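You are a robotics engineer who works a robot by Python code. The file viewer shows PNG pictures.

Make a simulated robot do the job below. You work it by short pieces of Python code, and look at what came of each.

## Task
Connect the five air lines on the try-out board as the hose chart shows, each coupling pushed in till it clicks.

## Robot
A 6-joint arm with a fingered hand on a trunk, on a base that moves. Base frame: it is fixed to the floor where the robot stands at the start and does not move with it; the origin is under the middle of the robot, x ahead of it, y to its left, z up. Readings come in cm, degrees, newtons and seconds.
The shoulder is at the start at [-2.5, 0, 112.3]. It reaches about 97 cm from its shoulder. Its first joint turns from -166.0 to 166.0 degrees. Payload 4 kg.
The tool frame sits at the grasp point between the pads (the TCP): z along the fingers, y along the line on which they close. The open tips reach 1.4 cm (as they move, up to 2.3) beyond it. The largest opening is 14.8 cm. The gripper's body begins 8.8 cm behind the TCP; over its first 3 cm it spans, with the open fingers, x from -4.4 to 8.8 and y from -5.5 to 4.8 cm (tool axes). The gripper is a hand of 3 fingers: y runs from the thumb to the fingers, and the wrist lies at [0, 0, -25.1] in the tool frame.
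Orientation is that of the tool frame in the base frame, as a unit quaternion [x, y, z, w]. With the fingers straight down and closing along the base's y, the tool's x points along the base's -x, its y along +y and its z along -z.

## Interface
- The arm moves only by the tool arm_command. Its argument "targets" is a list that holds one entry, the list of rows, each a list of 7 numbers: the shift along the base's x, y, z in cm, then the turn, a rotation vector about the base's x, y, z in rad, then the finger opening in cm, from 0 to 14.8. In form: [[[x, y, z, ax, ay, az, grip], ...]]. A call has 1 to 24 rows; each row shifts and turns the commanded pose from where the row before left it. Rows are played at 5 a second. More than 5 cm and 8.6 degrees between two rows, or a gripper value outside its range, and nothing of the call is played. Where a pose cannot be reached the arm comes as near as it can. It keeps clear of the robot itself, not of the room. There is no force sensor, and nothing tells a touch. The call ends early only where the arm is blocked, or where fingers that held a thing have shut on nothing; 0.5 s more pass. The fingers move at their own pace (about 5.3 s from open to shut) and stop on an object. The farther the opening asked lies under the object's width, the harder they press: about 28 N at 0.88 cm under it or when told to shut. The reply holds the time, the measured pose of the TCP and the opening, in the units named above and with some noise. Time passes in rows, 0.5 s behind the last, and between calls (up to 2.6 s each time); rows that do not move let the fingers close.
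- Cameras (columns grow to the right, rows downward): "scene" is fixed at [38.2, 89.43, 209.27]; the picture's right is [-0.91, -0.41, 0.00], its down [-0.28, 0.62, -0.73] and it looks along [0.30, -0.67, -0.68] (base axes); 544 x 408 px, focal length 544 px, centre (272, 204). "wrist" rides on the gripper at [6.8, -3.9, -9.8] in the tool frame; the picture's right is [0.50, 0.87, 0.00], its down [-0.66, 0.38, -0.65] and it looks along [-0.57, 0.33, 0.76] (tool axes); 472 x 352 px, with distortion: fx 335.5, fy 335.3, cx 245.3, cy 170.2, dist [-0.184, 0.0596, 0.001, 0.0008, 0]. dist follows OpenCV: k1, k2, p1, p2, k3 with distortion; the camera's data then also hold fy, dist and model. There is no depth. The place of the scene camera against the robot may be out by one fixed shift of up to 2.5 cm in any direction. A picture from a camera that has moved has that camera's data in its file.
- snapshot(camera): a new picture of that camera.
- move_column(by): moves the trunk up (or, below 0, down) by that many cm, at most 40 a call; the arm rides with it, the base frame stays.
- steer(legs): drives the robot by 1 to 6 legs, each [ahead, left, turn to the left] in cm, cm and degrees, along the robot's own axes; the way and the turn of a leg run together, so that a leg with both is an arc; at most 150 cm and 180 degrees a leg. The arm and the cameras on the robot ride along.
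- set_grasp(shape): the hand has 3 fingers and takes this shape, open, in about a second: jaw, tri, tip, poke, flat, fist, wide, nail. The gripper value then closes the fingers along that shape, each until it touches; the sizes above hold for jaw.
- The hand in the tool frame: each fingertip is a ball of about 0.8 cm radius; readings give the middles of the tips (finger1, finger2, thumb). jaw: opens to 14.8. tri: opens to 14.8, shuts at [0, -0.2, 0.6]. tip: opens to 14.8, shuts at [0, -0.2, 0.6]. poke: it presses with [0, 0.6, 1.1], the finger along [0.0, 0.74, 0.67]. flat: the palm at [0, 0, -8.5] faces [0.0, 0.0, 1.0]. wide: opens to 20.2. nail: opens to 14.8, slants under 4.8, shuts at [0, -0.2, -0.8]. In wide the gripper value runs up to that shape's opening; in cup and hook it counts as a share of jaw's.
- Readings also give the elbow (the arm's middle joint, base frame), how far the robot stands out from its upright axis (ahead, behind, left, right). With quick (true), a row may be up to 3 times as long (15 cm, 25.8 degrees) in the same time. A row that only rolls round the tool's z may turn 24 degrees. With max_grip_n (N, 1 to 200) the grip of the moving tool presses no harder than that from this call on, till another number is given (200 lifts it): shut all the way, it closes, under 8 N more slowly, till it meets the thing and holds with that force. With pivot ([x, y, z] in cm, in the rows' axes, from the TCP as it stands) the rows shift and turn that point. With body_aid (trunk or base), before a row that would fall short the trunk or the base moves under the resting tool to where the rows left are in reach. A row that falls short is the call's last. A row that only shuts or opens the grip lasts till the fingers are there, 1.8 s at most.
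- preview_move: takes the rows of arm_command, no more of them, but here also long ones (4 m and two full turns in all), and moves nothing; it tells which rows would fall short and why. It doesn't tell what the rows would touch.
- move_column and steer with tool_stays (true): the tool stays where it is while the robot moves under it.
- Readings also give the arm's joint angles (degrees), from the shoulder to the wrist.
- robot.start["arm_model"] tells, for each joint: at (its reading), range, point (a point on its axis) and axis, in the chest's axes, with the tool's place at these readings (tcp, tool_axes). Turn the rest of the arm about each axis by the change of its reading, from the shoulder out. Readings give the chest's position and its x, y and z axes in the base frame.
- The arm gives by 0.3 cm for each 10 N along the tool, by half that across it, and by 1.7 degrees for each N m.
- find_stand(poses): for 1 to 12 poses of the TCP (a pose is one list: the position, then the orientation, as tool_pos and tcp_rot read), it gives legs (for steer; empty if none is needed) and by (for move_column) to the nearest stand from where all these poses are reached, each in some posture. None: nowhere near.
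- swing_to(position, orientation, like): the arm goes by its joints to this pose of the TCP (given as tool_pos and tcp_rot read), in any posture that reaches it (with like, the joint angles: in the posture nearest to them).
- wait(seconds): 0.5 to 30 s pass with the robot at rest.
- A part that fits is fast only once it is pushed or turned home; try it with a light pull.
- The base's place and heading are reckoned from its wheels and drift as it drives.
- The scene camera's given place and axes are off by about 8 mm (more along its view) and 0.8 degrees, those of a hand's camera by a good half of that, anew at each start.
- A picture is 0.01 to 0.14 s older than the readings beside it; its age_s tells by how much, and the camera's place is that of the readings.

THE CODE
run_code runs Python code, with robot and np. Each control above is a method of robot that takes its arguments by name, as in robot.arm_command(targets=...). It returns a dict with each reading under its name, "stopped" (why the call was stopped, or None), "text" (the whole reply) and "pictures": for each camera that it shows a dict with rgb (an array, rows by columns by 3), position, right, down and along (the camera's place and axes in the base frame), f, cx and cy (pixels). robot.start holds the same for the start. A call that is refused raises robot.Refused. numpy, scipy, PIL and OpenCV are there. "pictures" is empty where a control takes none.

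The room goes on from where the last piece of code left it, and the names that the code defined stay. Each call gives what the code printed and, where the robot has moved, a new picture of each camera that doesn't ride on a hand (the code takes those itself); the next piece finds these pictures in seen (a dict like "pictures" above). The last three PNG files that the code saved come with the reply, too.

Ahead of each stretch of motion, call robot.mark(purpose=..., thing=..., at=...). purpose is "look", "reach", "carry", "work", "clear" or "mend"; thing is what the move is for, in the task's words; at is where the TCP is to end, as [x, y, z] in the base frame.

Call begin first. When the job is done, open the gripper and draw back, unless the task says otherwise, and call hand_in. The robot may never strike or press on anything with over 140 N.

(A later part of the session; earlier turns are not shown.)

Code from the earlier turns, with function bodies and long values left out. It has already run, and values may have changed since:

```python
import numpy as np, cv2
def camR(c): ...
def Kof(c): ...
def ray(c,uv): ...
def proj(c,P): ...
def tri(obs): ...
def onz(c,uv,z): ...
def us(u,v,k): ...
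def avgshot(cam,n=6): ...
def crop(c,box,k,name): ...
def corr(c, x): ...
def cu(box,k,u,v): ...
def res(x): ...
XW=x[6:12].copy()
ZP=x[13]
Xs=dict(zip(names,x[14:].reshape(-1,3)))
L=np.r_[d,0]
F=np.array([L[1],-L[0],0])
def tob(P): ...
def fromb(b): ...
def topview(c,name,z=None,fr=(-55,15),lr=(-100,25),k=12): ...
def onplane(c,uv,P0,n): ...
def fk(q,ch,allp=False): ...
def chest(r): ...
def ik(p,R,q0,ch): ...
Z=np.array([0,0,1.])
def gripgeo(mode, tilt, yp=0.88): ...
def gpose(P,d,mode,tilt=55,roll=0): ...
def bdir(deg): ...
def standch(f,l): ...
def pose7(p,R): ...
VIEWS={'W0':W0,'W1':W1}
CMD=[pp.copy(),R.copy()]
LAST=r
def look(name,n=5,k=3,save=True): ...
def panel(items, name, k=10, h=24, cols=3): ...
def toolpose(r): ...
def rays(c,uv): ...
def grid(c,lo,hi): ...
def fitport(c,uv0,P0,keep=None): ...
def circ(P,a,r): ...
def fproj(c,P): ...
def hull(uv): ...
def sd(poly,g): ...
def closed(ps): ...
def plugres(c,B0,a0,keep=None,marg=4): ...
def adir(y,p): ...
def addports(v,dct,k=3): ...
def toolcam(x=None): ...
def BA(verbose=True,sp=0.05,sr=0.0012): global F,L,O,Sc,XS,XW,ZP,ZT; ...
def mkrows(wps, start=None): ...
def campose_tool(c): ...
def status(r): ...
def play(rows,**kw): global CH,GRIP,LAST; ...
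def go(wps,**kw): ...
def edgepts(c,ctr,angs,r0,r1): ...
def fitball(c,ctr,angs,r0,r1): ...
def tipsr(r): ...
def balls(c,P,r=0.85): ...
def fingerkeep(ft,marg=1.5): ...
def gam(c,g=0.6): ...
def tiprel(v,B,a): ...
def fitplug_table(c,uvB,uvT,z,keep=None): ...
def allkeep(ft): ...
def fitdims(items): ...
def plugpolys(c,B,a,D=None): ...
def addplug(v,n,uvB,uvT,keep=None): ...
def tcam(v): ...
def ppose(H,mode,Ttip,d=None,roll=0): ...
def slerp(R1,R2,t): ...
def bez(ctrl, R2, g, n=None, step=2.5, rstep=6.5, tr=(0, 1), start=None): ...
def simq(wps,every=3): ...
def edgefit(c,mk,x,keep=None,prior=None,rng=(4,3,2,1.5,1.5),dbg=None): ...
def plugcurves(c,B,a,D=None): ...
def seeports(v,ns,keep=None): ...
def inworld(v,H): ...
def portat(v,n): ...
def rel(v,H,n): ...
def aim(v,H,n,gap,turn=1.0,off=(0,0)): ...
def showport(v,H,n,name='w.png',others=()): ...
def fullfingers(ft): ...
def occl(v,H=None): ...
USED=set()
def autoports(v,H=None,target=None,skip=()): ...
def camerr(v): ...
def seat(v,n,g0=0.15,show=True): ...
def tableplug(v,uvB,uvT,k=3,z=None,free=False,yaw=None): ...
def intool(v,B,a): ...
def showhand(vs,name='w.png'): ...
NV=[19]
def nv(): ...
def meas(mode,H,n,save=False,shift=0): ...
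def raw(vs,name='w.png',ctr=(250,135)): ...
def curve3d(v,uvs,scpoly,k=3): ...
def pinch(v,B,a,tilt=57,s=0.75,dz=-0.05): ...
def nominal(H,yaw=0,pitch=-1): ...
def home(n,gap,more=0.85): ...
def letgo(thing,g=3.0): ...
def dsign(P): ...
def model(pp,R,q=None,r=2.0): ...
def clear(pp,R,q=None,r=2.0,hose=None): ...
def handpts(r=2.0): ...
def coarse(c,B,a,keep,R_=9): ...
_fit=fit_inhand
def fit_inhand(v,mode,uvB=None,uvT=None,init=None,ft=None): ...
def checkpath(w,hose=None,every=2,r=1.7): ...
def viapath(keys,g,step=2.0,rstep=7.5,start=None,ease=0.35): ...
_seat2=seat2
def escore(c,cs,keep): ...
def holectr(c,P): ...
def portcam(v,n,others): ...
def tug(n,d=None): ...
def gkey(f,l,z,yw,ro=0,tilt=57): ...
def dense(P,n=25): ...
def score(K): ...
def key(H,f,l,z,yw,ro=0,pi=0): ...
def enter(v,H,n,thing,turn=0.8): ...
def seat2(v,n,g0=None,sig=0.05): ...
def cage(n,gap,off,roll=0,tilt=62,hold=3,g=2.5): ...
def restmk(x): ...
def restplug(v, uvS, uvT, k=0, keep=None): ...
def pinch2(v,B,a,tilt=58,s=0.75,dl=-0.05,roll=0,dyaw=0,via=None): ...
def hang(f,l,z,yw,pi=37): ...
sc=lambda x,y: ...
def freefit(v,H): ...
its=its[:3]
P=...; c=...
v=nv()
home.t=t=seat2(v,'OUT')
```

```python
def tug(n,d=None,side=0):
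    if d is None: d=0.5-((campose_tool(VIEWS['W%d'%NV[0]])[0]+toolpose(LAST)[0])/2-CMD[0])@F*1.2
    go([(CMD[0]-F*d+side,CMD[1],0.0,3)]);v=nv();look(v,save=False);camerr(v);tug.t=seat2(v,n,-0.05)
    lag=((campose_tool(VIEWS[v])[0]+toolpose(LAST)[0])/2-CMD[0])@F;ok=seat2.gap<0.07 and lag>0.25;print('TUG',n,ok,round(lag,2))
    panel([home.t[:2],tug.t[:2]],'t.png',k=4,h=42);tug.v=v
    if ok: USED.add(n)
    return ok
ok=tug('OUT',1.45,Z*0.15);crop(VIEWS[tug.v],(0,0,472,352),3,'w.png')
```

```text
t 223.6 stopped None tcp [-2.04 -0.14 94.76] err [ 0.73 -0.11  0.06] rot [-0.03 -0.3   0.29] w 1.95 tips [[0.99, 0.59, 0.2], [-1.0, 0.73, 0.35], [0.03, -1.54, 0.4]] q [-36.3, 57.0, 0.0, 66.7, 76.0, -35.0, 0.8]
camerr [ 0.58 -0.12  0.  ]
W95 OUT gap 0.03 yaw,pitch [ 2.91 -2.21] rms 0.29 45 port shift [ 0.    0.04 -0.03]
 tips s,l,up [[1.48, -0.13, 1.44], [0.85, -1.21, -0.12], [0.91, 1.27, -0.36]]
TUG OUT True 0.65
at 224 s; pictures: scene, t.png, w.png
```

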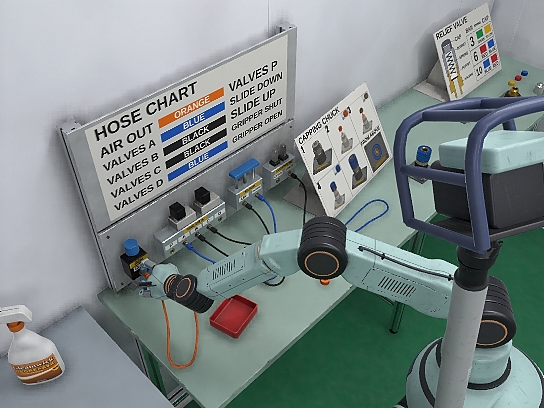

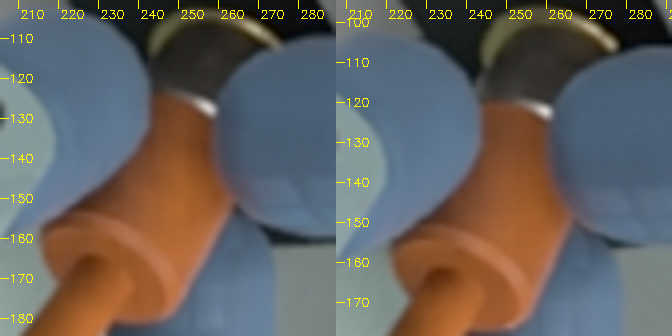

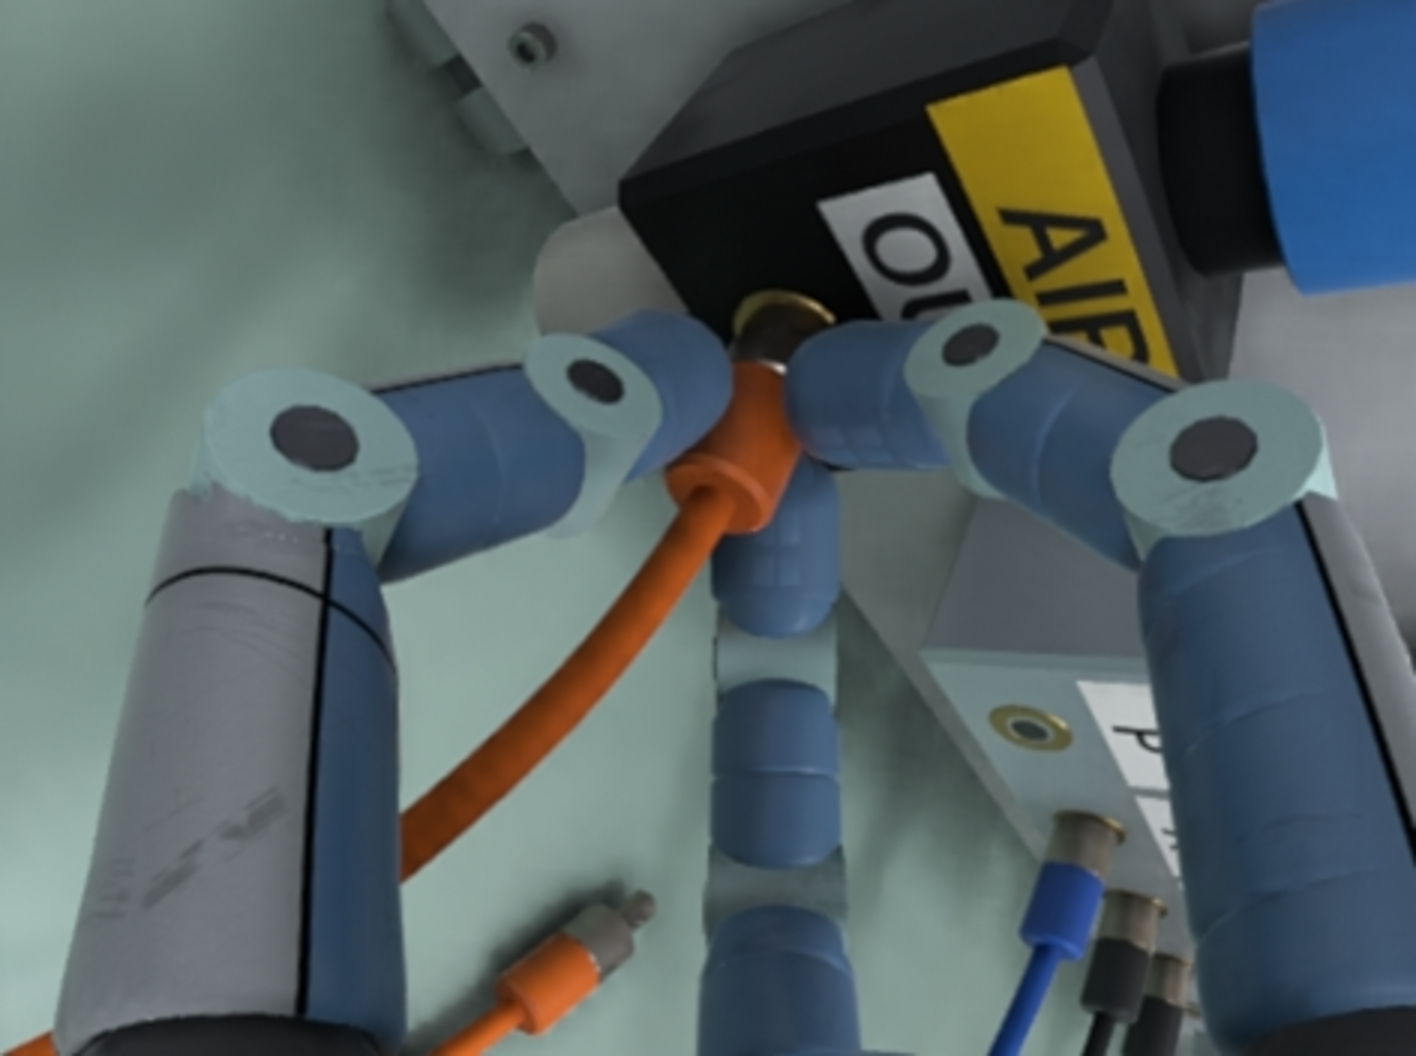

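```python
Bo,ao=tableplug(tug.v,(522,1008),(645,906));panel([tableplug.t],'a.png',k=6,h=40)
PG=Bo+ao*0.75;ah=ao*[1,1,0];ah/=np.linalg.norm(ah);lf=np.cross(Z,ah)
HO=dense([(-3,0,94.16),(-7,0.3,93.5),(-12,1.3,91.3),(-18,3.3,88.3),(-24,6,86),(-28,7,85.4)])
HA=dense([(0,-15,94.16),(-3,-15,94.16),(-7,-15.5,93.3),(-11,-17.5,91),(-15,-21,88.5)])
print(HO[:2],tob(HO[:2]))
```

```text
W95 plug B [-8.93 -9.08 85.7 ] yaw -31.3 pitch 0.1 rms 0.15 122
[[-3.    0.   94.16]
 [-3.75  0.02 94.12]] [[-97.08 -57.09  94.16]
 [-97.79 -57.35  94.12]]
at 224 s; pictures: a.png
```

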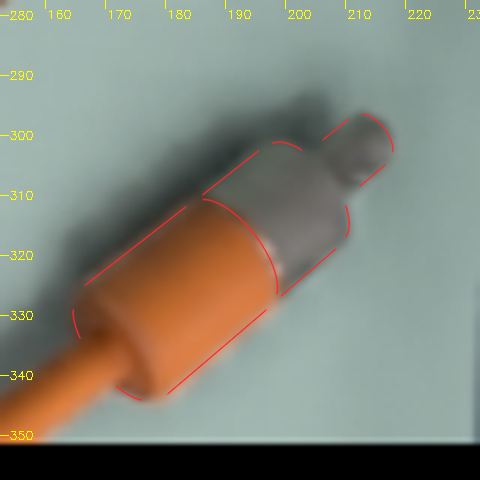

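```python
HH=fromb(np.vstack([HO,HA]));TR=fromb(np.vstack([np.linspace(a_,b_,8) for a_,b_ in[((-21.3,-5.4,87.8),(-19,-15.7,87.8)),((-21.3,-5.4,87.8),(-29.6,-7.6,87.8))]]))
pp,R2=gpose(PG+Z*2.3-ah*1.6-lf*0.6,ah,'F',58)
st=(CMD[0]+F*0.45,CMD[1])
keys=[(st[0]+Z*3.2-F*1.5,CMD[1]),gkey(-7.5,-5.5,96,-12,0,59),gkey(-9.6,-8.4,91.5,-27,0,58),(pp,R2)]
w=viapath(keys,2.9,step=2.4,start=st);checkpath(w+[gpose(PG,ah,'F',58)],np.vstack([HH,TR]),1,2.1)
```

```text
0 [-3. -0. 95.] [-37.  56.   0.  67.  78. -35.  -1.] sign 49.5(fore) table 8.4(th) board 0.3(f1) hose 0.7(th) 
1 [-3. -0. 97.] [-37.  54.   0.  69.  78. -35.  -1.] sign 50.0(fore) table 9.9(th) board 0.8(f1) hose 1.2(th) 
2 [-5. -0. 98.] [-38.  51.   0.  73.  79. -37.  -0.] sign 50.1(f2) table 10.8(f2) board 2.3(f1) hose 1.8(th) 
3 [-6. -2. 98.] [-38.  50.   0.  76.  80. -39.   1.] sign 48.5(f2) table 10.6(f2) board 3.5(f1) hose 1.6(th) 
4 [-7. -4. 97.] [-38.  48.   0.  79.  83. -42.   2.] sign 47.0(f2) table 10.3(f2) board 4.5(f1) hose 2.4(th) 
5 [-8. -6. 97.] [-39.  49.   0.  79.  88. -46.   2.] sign 45.9(f2) table 9.8(th) board 5.6(f1) hose 2.9(th) 
6 [-9. -7. 95.] [-39.  51.   0.  77.  93. -51.   3.] sign 45.4(f2) table 8.3(th) board 6.6(f1) hose 2.5(th) 
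7 [-9. -8. 93.] [-40.  53.   0.  75.  96. -55.   4.] sign 45.2(f2) table 6.4(th) board 7.3(f1) hose 2.1(th) 
8 [-10.  -9.  91.] [-40.  56.   0.  73.  97. -57.   6.] sign 45.0(f2) table 4.3(f2) board 7.7(f1) hose 2.4(th) 
9 [-10.  -9.  90.] [-40.  58.   0.  71.  98. -58.   7.] sign 45.0(f2) table 2.8(f2) board 8.0(f1) hose 2.6(th) 
10 [-10.  -9.  89.] [-40.  60.   0.  70.  98. -59.   7.] sign 45.0(f2) table 2.0(f2) board 8.3(f1) hose 2.4(f2) 
11 [-8. -9. 87.] [-38.  64.   0.  65.  98. -58.   6.] sign 44.9(f2) table -0.3(f2) board 7.4(f1) hose 1.3(cam)
at 224 s; pictures: none, as the robot has not moved
```

```python
letgo('orange coupling in AIR OUT')
robot.mark(purpose='reach',thing='other coupling of the orange air line',at=list(map(float,gpose(PG,ah,'F',58)[0])))
keys[0]=(CMD[0]+Z*3.2-F*1.5,CMD[1])
r=go(viapath(keys,2.9,step=2.4));v=nv();look(v);VK=v
c=corr(VIEWS[v],XW);B,a=tableplug(v,*coarse(c,Bo,ao,occl(v),12),k=0);panel([tableplug.t],'a.png',k=5,h=50)
```

```text
t 225.1 stopped None tcp [-2.32 -0.18 94.54] err [ 0.15 -0.15 -0.16] rot [-0.1  -0.    0.23] w 2.92 tips [[1.84, 1.0, 0.48], [-1.87, 1.12, 0.62], [0.01, -2.24, 0.61]] q [-36.3, 57.3, 0.0, 66.2, 76.9, -34.7, -0.1]
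t 227.7 stopped None tcp [-9.7  -9.26 88.91] err [ 0.3  -0.13 -0.16] rot [0.13 0.04 0.24] w 2.9 tips [[2.1, 1.13, 0.56], [-2.01, 1.18, 0.64], [-0.05, -2.35, 0.65]] q [-39.3, 59.5, 0.0, 70.0, 98.2, -58.1, 6.7]
W96 plug B [-8.84 -9.33 85.7 ] yaw -30.6 pitch 0.1 rms 0.29 96
at 228 s; pictures: scene, w.png, a.png
```

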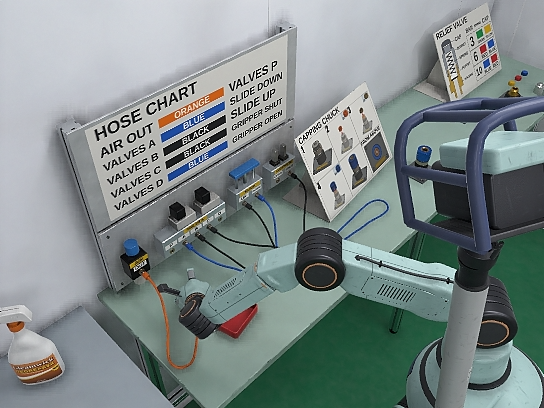

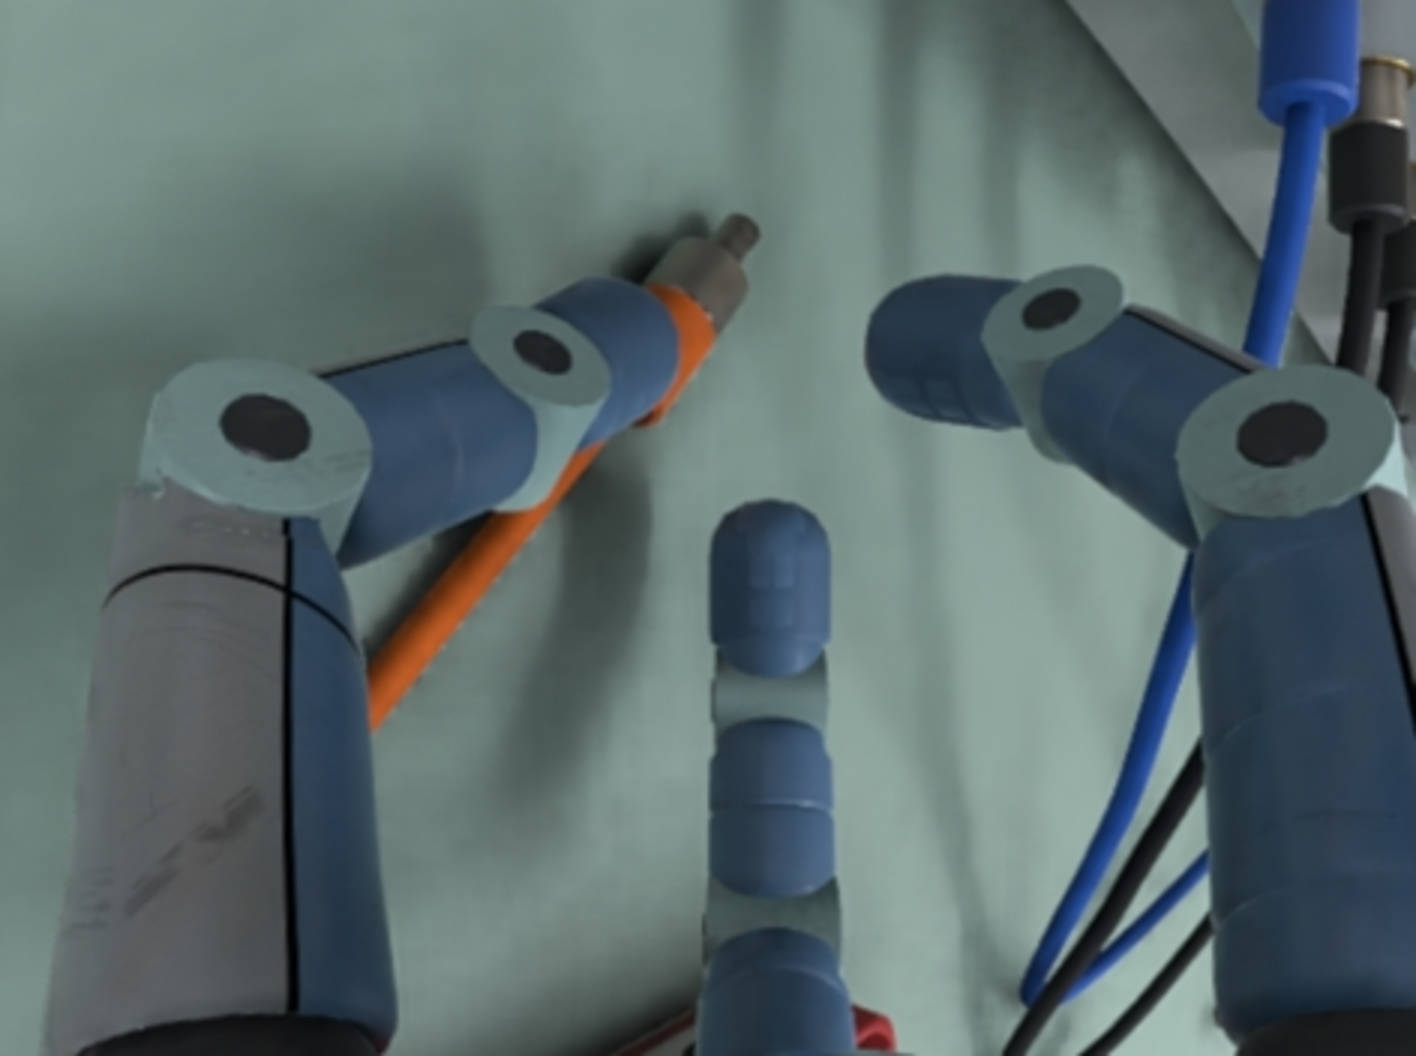

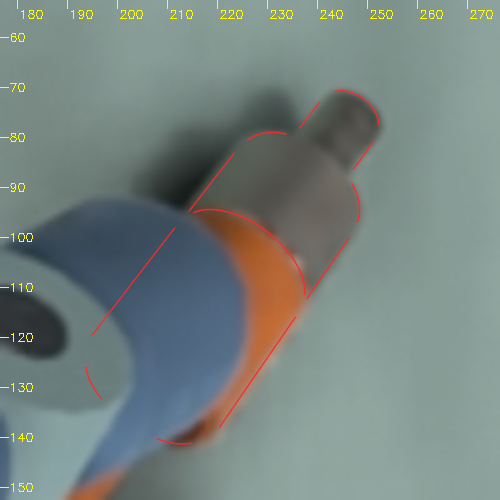

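```python
H=pinch(VK,B,a,tilt=58,dz=-0.05)
```

```text
t 229.8 stopped None tcp [-8.14 -9.59 86.78] err [ 0.29 -0.08  0.06] rot [ 0.11  0.07 -0.07] w 2.16 tips [[0.57, 0.5, 0.04], [-1.16, 0.81, 0.36], [0.03, -1.66, 0.5]] q [-38.0, 63.2, 0.0, 65.9, 97.4, -56.8, 6.1]
camerr [ 0.15 -0.06  0.01]
[ 1.03 -0.07  1.63]
[ 0.58 -1.2   0.32]
[0.59 1.54 0.08]
W97 s 0.70 delta 0.10 yaw 3.2 pitch -2.7 tip [1.07 0.32 3.44] px [272.73  91.9 ] dists [1.54, 1.36, 1.39] rms 0.28 n 76
at 230 s; pictures: scene, w.png
```

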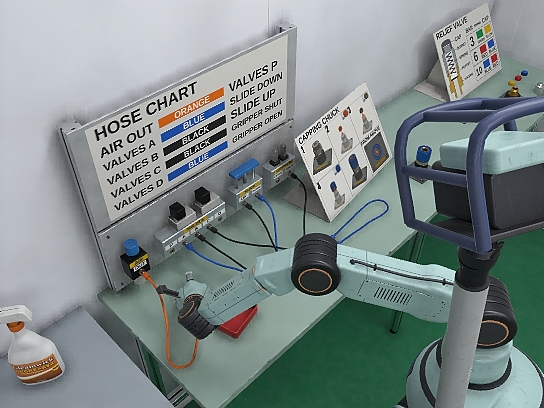

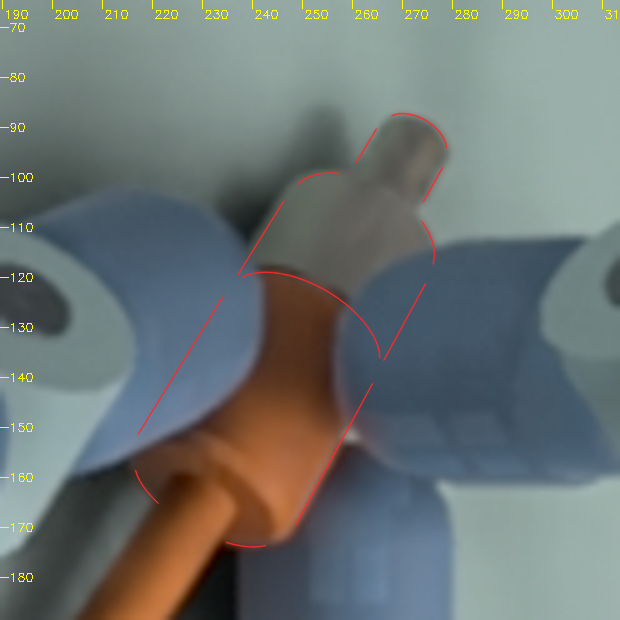

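```python
Hn=nominal(H,2,1)
keys=[key(Hn,-5.2,-10.3,90,-24),key(Hn,-4,-10,94.6,-9),key(Hn,-1.9,-10.42,ZP+0.05,0)]
w=viapath(keys,0.9,step=2.2);checkpath(w,np.vstack([HH,TR]),1,1.6)
robot.mark(purpose='carry',thing='orange air line coupling to VALVES P',at=list(map(float,keys[-1][0])))
r=go(w);v,H,e=meas('F',H,'P',save=True);showport(v,H,'P','a.png')
```

```text
0 [-8. -9. 87.] [-38.  62.   0.  67.  98. -56.   5.] sign 45.0(f2) table 0.6(th) board 7.4(f1) hose 2.0(cam) 
1 [-8. -9. 89.] [-38.  60.   0.  68.  99. -55.   3.] sign 45.0(f2) table 2.0(th) board 7.0(f1) hose 2.6(th) 
2 [-8. -9. 91.] [-38.  56.   0.  71. 100. -52.   0.] sign 44.7(f2) table 4.0(th) board 6.4(f1) hose 2.6(th) 
3 [-8. -9. 93.] [-37.  52.   0.  76.  98. -48.  -1.] sign 44.0(f2) table 6.1(th) board 6.2(f1) hose 3.0(th) 
4 [-8. -9. 95.] [-35.  48.   0.  80.  93. -42.  -1.] sign 43.0(f2) table 8.1(th) board 5.7(f1) hose 3.9(f2) 
5 [ -7. -10.  96.] [-33.  45.   0.  85.  85. -36.   1.] sign 42.0(f2) table 8.7(th) board 5.0(f1) hose 3.4(f2) 
6 [ -6. -10.  95.] [-31.  45.   0.  86.  78. -31.   3.] sign 41.0(f2) table 8.5(th) board 3.8(f1) hose 2.3(f2) 
7 [ -5. -10.  95.] [-30.  45.   0.  86.  75. -29.   4.] sign 40.6(f2) table 8.3(th) board 3.2(f1) hose 1.6(f2) 
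t 231.9 stopped None tcp [ -5.22 -10.72  95.13] err [ 0.12 -0.24  0.  ] rot [-0.1   0.07 -0.17] w 1.83 tips [[0.78, 0.48, 0.34], [-1.19, 0.66, 0.48], [-0.04, -1.59, 0.47]] q [-29.5, 44.8, 0.0, 85.5, 75.2, -28.7, 3.3]
W98 s 0.60 delta 0.20 yaw -0.1 pitch 3.1 tip [1.15 0.59 3.42] px [278.68  93.51] dists [1.61, 1.26, 1.3] rms 0.30 n 67
W98 ports {'P': [-3.0, -2.8]}
tip-port (f,l,z) [-1.71 -0.17 -0.02] yaw,pitch [-2.2   2.13]
camerr [ 0.09  0.04 -0.1 ]
at 232 s; pictures: scene, w.png, a.png
```

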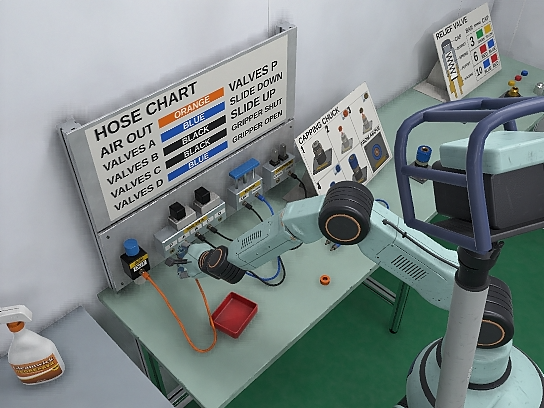

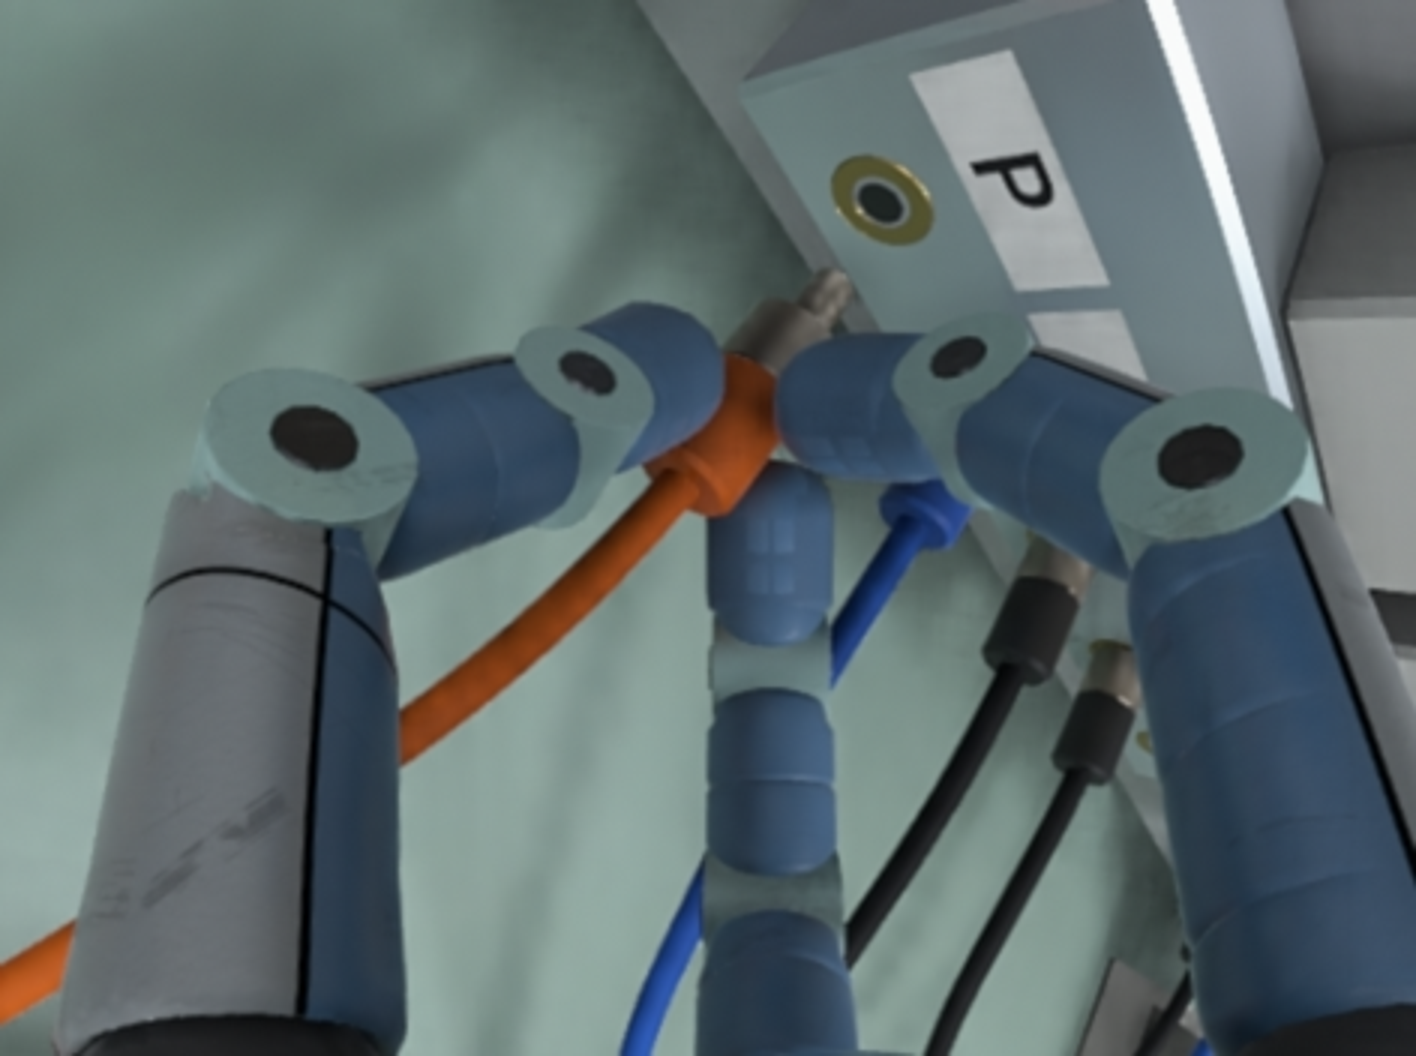

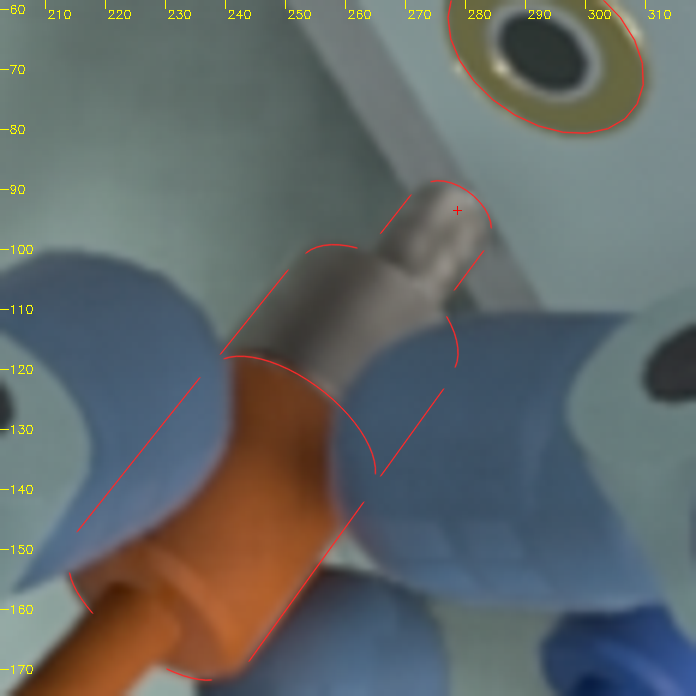

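```python
Hf=freefit(v,H);rel(v,Hf,'P')
v,H,ok=enter(v,H,'P','orange coupling into VALVES P',turn=0.9);print(ok,seat2.gap,enter.off)
```

```text
W98 tip [1.15 0.59 3.4 ] a [0.53 0.31 0.79] rms 0.30 [0.03 0.02 0.06 0.01 0.01]
tip-port (f,l,z) [-1.73 -0.16 -0.  ] yaw,pitch [-2.38  2.08]
tip-port (f,l,z) [-1.71 -0.17 -0.02] yaw,pitch [-2.2   2.13]
t 233.0 stopped None tcp [ -3.77 -10.6   95.3 ] err [ 0.17 -0.17  0.04] rot [ 0.14 -0.21  0.09] w 1.88 tips [[0.78, 0.48, 0.34], [-1.19, 0.66, 0.48], [-0.04, -1.59, 0.47]] q [-28.0, 45.6, 0.0, 82.0, 80.3, -24.5, -4.3]
W99 s 0.60 delta 0.21 yaw -0.2 pitch 3.2 tip [1.15 0.6  3.42] px [278.77  93.56] dists [1.62, 1.26, 1.3] rms 0.15 n 70
W99 ports {'P': [-0.9, 1.7]}
tip-port (f,l,z) [-0.35  0.1   0.13] yaw,pitch [-0.12  0.5 ]
camerr [ 0.08 -0.14 -0.01]
tip-port (f,l,z) [-0.35  0.1   0.13] yaw,pitch [-0.12  0.5 ]
t 234.7 stopped None tcp [ -2.45 -10.6   95.12] err [ 0.02 -0.07 -0.02] rot [-0.13  0.07  0.14] w 1.66 tips [[0.37, 0.19, 0.06], [-1.08, 0.58, 0.46], [0.05, -1.41, 0.38]] q [-27.4, 47.2, 0.0, 78.3, 85.7, -23.7, -10.6]
camerr [ 0.04 -0.11  0.02]
W100 P gap 0.88 yaw,pitch [0.44 7.36] rms 0.14 27 port shift [-0.    0.01  0.05]
 tips s,l,up [[1.94, -0.09, 1.5], [1.46, -1.15, 0.48], [1.4, 1.12, 0.51]]
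True 0.8795707807144049 [ 0.13 -0.16  0.01]
at 235 s; pictures: scene, a.png, w.png
```

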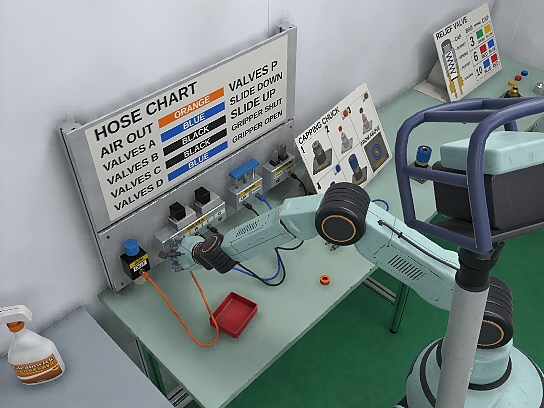

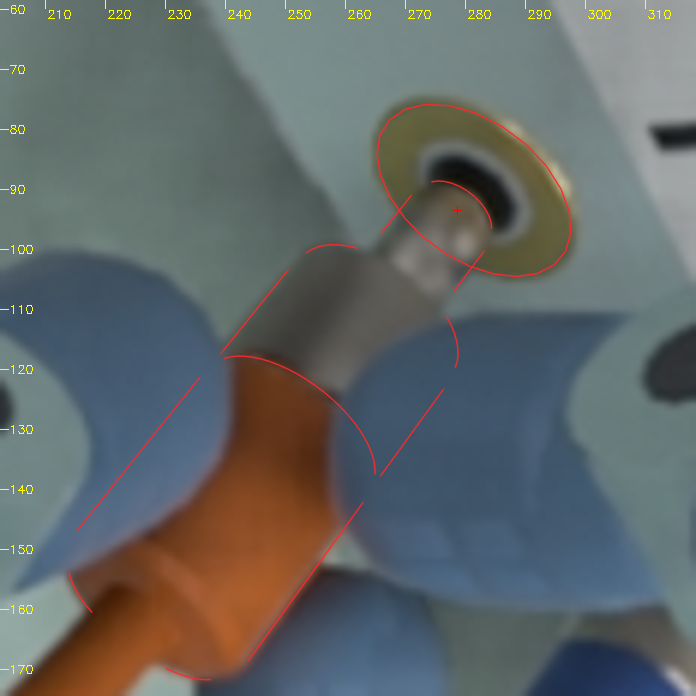

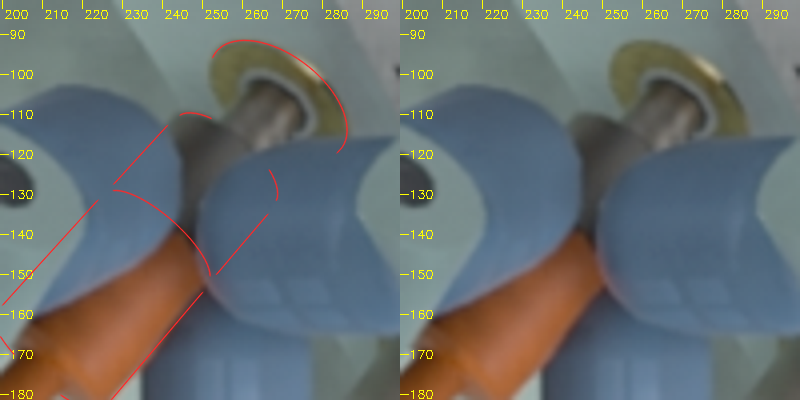

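```python
_seat2(v,'P',0.88,0.3)
r=go([(CMD[0]+Z*0.45-F*0.1+L*0.03,CMD[1],0.9,3)]);v=nv();look(v,save=False);camerr(v);t=seat2(v,'P',sig=.15);panel([t,t[:2]],'w.png',k=5,h=54)
```

```text
W100 P gap 0.86 yaw,pitch [1.13 8.29] rms 0.10 27 port shift [-0.    0.01  0.05]
 tips s,l,up [[1.95, -0.07, 1.52], [1.44, -1.12, 0.52], [1.41, 1.14, 0.55]]
t 235.6 stopped None tcp [ -2.46 -10.71  95.58] err [ 0.11 -0.2  -0.01] rot [-0.36  0.16 -0.1 ] w 1.61 tips [[0.21, 0.11, -0.01], [-1.08, 0.58, 0.46], [-0.02, -1.33, 0.39]] q [-27.4, 46.8, 0.0, 78.4, 86.3, -23.8, -11.3]
camerr [-0.1  -0.16 -0.1 ]
W101 P gap 0.71 yaw,pitch [ 8.79 11.23] rms 0.23 25 port shift [-0.   -0.18 -0.16]
 tips s,l,up [[1.59, 0.43, 2.09], [1.08, -0.58, 1.21], [1.33, 1.56, 1.16]]
at 236 s; pictures: scene, w.png
```

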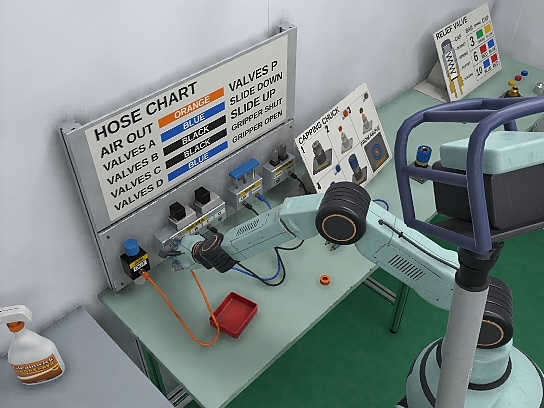

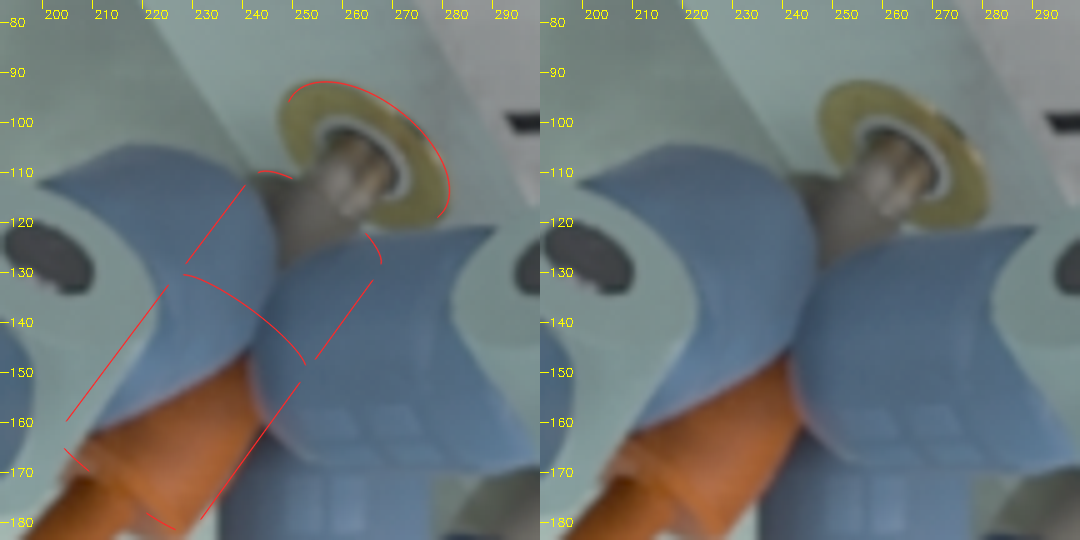

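```python
a_=F*np.cos(.15)+Z*np.sin(.15);B_=Xs['P']-a_*3.85
H=_fit(v,'F',None,None,intool(v,B_,a_));Bw,aw=inworld(v,H);print(tob(Bw)-tob(Xs['P']),tob(Bw+4.2*aw)-tob(Xs['P']),np.degrees([np.arctan2(aw@L,aw@F),np.arcsin(aw[2])]))
showhand([(v,H)],'a.png');crop(VIEWS[v],(0,0,472,352),3,'w.png')
HAw=fromb(HA)
for dz in(0,0.5):
  for tl in(62,59):
    pp,R=gpose(Xs['P']-F*(3+0.85-0.7)-Z*(0.63+dz),F,'F',tl);print(dz,tl,np.round(clear(pp,R,None,1.9,HAw)['f2'],2),np.round(clear(pp,R,None,1.4,HAw)['f2'],2))
```

```text
W101 s 0.86 delta 0.99 yaw -3.1 pitch 8.1 tip [0.62 0.52 3.43] px [271.23 101.49] dists [1.94, 1.44, 1.49] rms 0.42 n 50
[-3.65 -0.08 -0.52] [ 0.53 -0.29 -0.16] [-2.9   4.89]
0 62 [40.49  7.64  2.49 -0.12] [40.72  7.86  2.37  0.06]
0 59 [40.46  7.64  2.49  0.01] [40.69  7.86  2.36  0.21]
0.5 62 [40.55  7.14  2.49 -0.42] [40.78  7.36  2.37 -0.2 ]
0.5 59 [40.52  7.14  2.49 -0.28] [40.75  7.36  2.36 -0.12]
at 236 s; pictures: a.png, w.png
```

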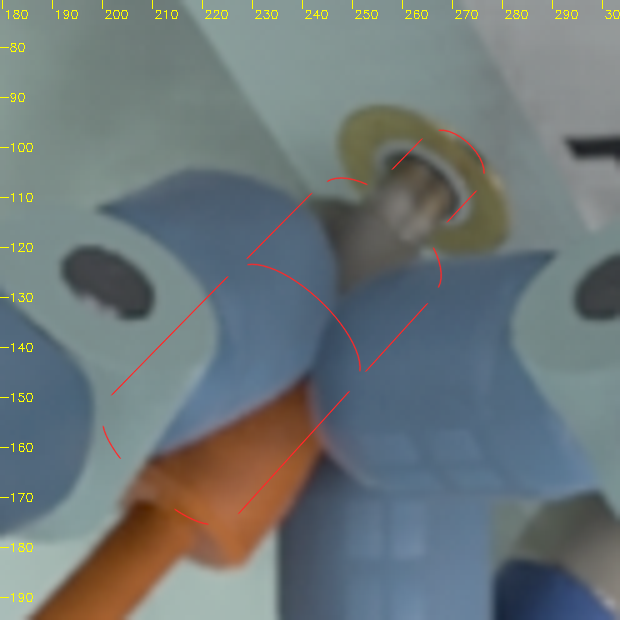

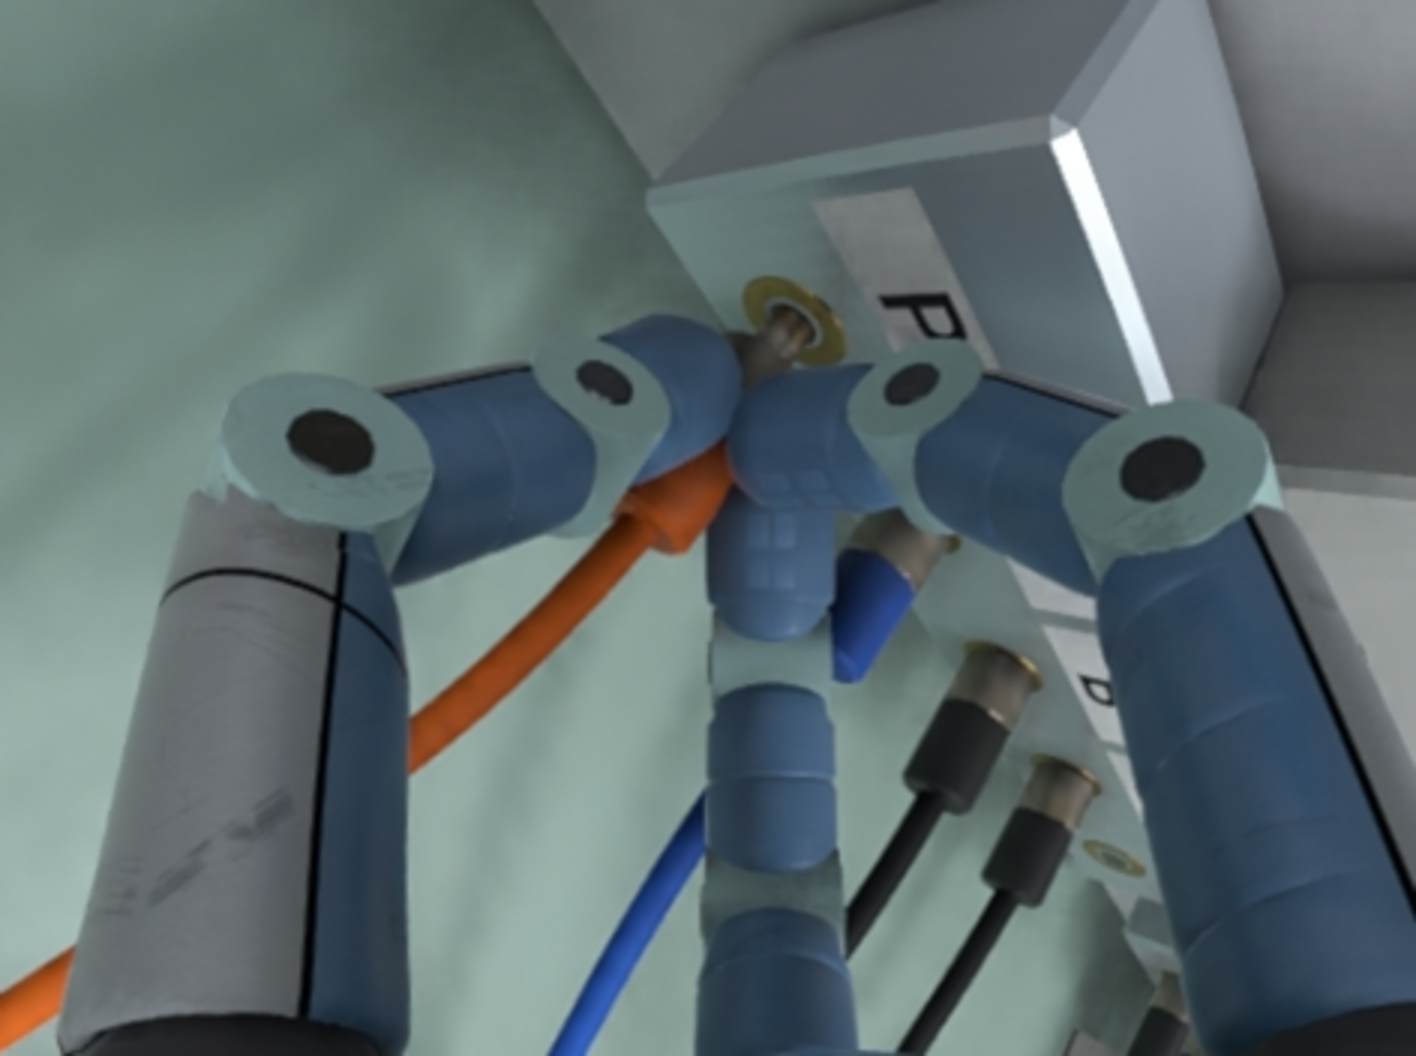

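```python
robot.mark(purpose='mend',thing='orange coupling canted in VALVES P',at=list(map(float,CMD[0]-F*0.6-Z*1.3)))
pp,R=gpose(Xs['P']-F*3.25+Z*0.35+L*0.05,F,'F',60,10)
w=[(CMD[0]-F*0.1+Z*0.1,CMD[1],2.9,1),(CMD[0]-F*0.25+Z*0.15,CMD[1],2.9,3),(pp,R,2.9,3)];simq(w,1)
r=go(w);v=nv();look(v,save=False);camerr(v);t=seat2(v,'P',sig=.3);panel([t,t[:2]],'w.png',k=5,h=54)
```

```text
0 [ -3. -11.  96.] [-28.  47.   0.  79.  86. -24. -11.] 
1 [ -3. -11.  96.] [-28.  46.   0.  79.  86. -24. -10.] 
2 [ -3. -10.  96.] [-31.  49.   0.  82.  70. -36.  -1.] 
max step 15.6
t 237.4 stopped None tcp [ -3.23 -10.45  95.42] err [ 0.11 -0.16 -0.13] rot [-0.19 -0.02  0.33] w 2.84 tips [[1.9, 1.11, 0.51], [-1.92, 1.15, 0.6], [-0.03, -2.18, 0.59]] q [-30.4, 48.5, 0.0, 81.8, 69.6, -35.4, -1.3]
camerr [ 0.09 -0.04 -0.11]
W102 P gap 0.89 yaw,pitch [-0.05  7.39] rms 0.28 77 port shift [-0.    0.1   0.02]
 tips s,l,up [[2.58, 0.38, 3.06], [0.72, -2.04, 0.8], [0.59, 1.7, 0.12]]
at 237 s; pictures: scene, w.png
```

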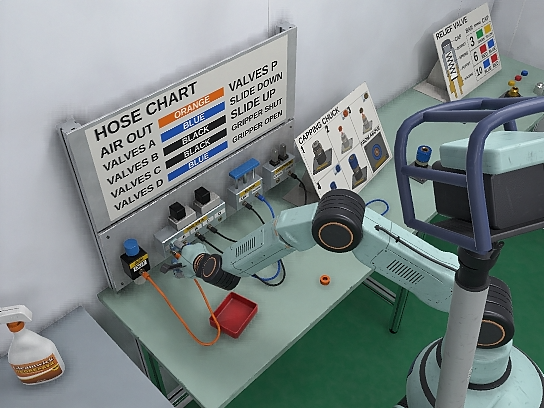

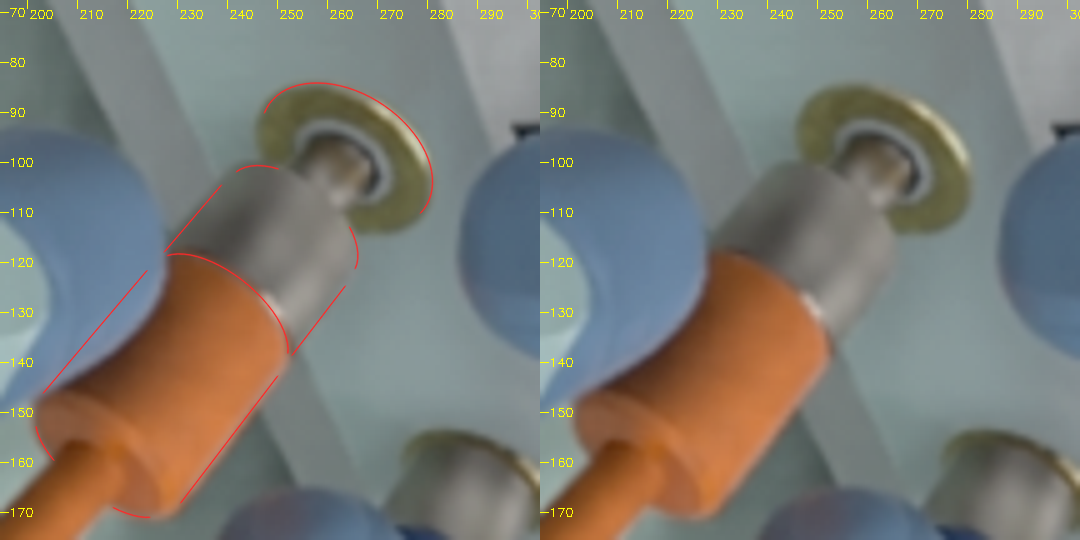

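```python
p1,R=gpose(Xs['P']-F*3.08-Z*0.68+L*0.1,F,'F',63,10);print(np.round(clear(p1,R,None,1.9,HAw)['f2'],2))
r=go([(p1,R,2.6,3),(p1,R,0.0,1),(p1+Z*0.42+F*0.1,R,0.0,3)],max_grip_n=10);v=nv();look(v,save=False);camerr(v);t=seat2(v,'P',sig=.15);panel([t,t[:2]],'w.png',k=5,h=54)
```

```text
[40.68  7.87  2.42  0.39]
t 240.5 stopped None tcp [ -3.   -10.48  94.81] err [ 0.12 -0.24 -0.13] rot [0.02 0.05 0.32] w 1.33 tips [[0.86, 0.46, 0.43], [-1.2, 0.67, 0.61], [-0.12, -1.56, 0.53]] q [-30.3, 49.8, 0.0, 82.7, 62.4, -37.8, 5.8]
camerr [-0.07 -0.16 -0.09]
W103 P gap 1.39 yaw,pitch [-7.66 -6.86] rms 0.15 39 port shift [-0.   -0.12 -0.06]
 tips s,l,up [[1.85, 0.08, 1.1], [1.61, -1.44, -0.27], [1.2, 0.91, -0.87]]
at 240 s; pictures: scene, w.png
```

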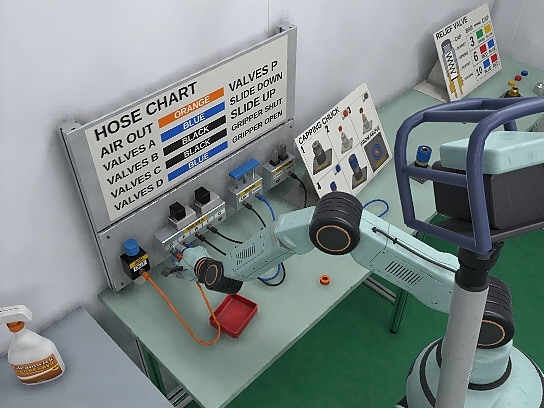

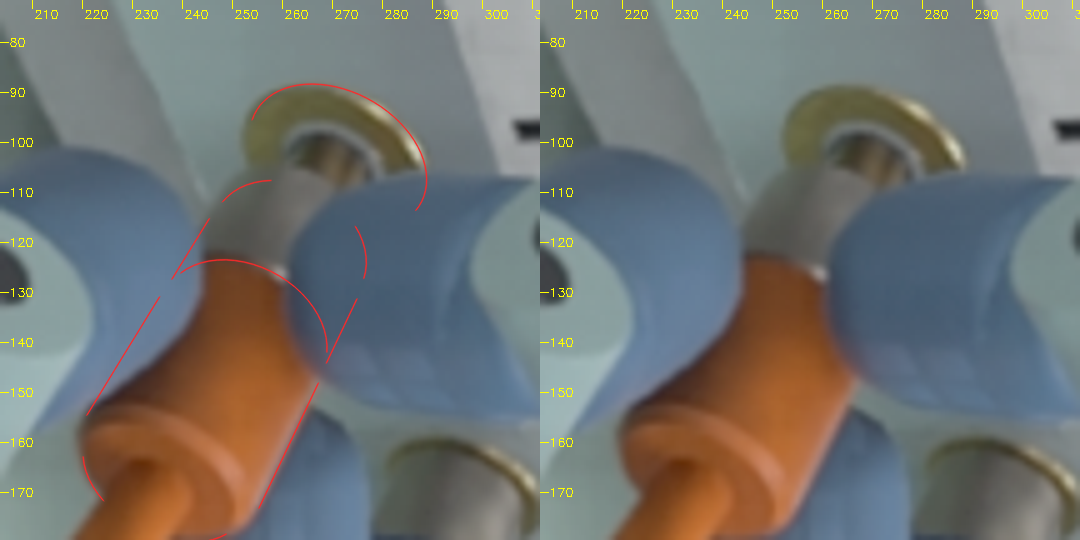

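```python
t0=_seat2(v,'P',0.85,0.012)
robot.mark(purpose='work',thing='orange coupling into VALVES P',at=list(map(float,CMD[0]+F*0.9)))
r=go([(CMD[0]+F*0.6,CMD[1],0.0,3)]);v=nv();look(v,save=False);camerr(v);t=_seat2(v,'P',0.5,0.012);panel([t0,t,t[:2]],'w.png',k=5,h=54)
```

```text
W103 P gap 1.34 yaw,pitch [-7.   -6.32] rms 0.15 39 port shift [-0.   -0.12 -0.06]
 tips s,l,up [[1.82, 0.11, 1.13], [1.55, -1.41, -0.24], [1.16, 0.95, -0.84]]
t 241.4 stopped None tcp [ -2.72 -10.31  95.  ] err [-0.19 -0.07  0.06] rot [-0.03  0.14  0.28] w 1.32 tips [[0.75, 0.55, 0.37], [-1.19, 0.51, 0.45], [-0.12, -1.56, 0.53]] q [-30.2, 50.3, 0.0, 81.4, 63.2, -37.3, 4.6]
camerr [-0.22 -0.08  0.04]
W104 P gap 0.56 yaw,pitch [-0.7  -0.05] rms 0.46 42 port shift [-0.   -0.08  0.07]
 tips s,l,up [[1.57, 0.28, 1.41], [0.89, -0.92, 0.05], [0.87, 1.34, -0.49]]
at 241 s; pictures: scene, w.png
```

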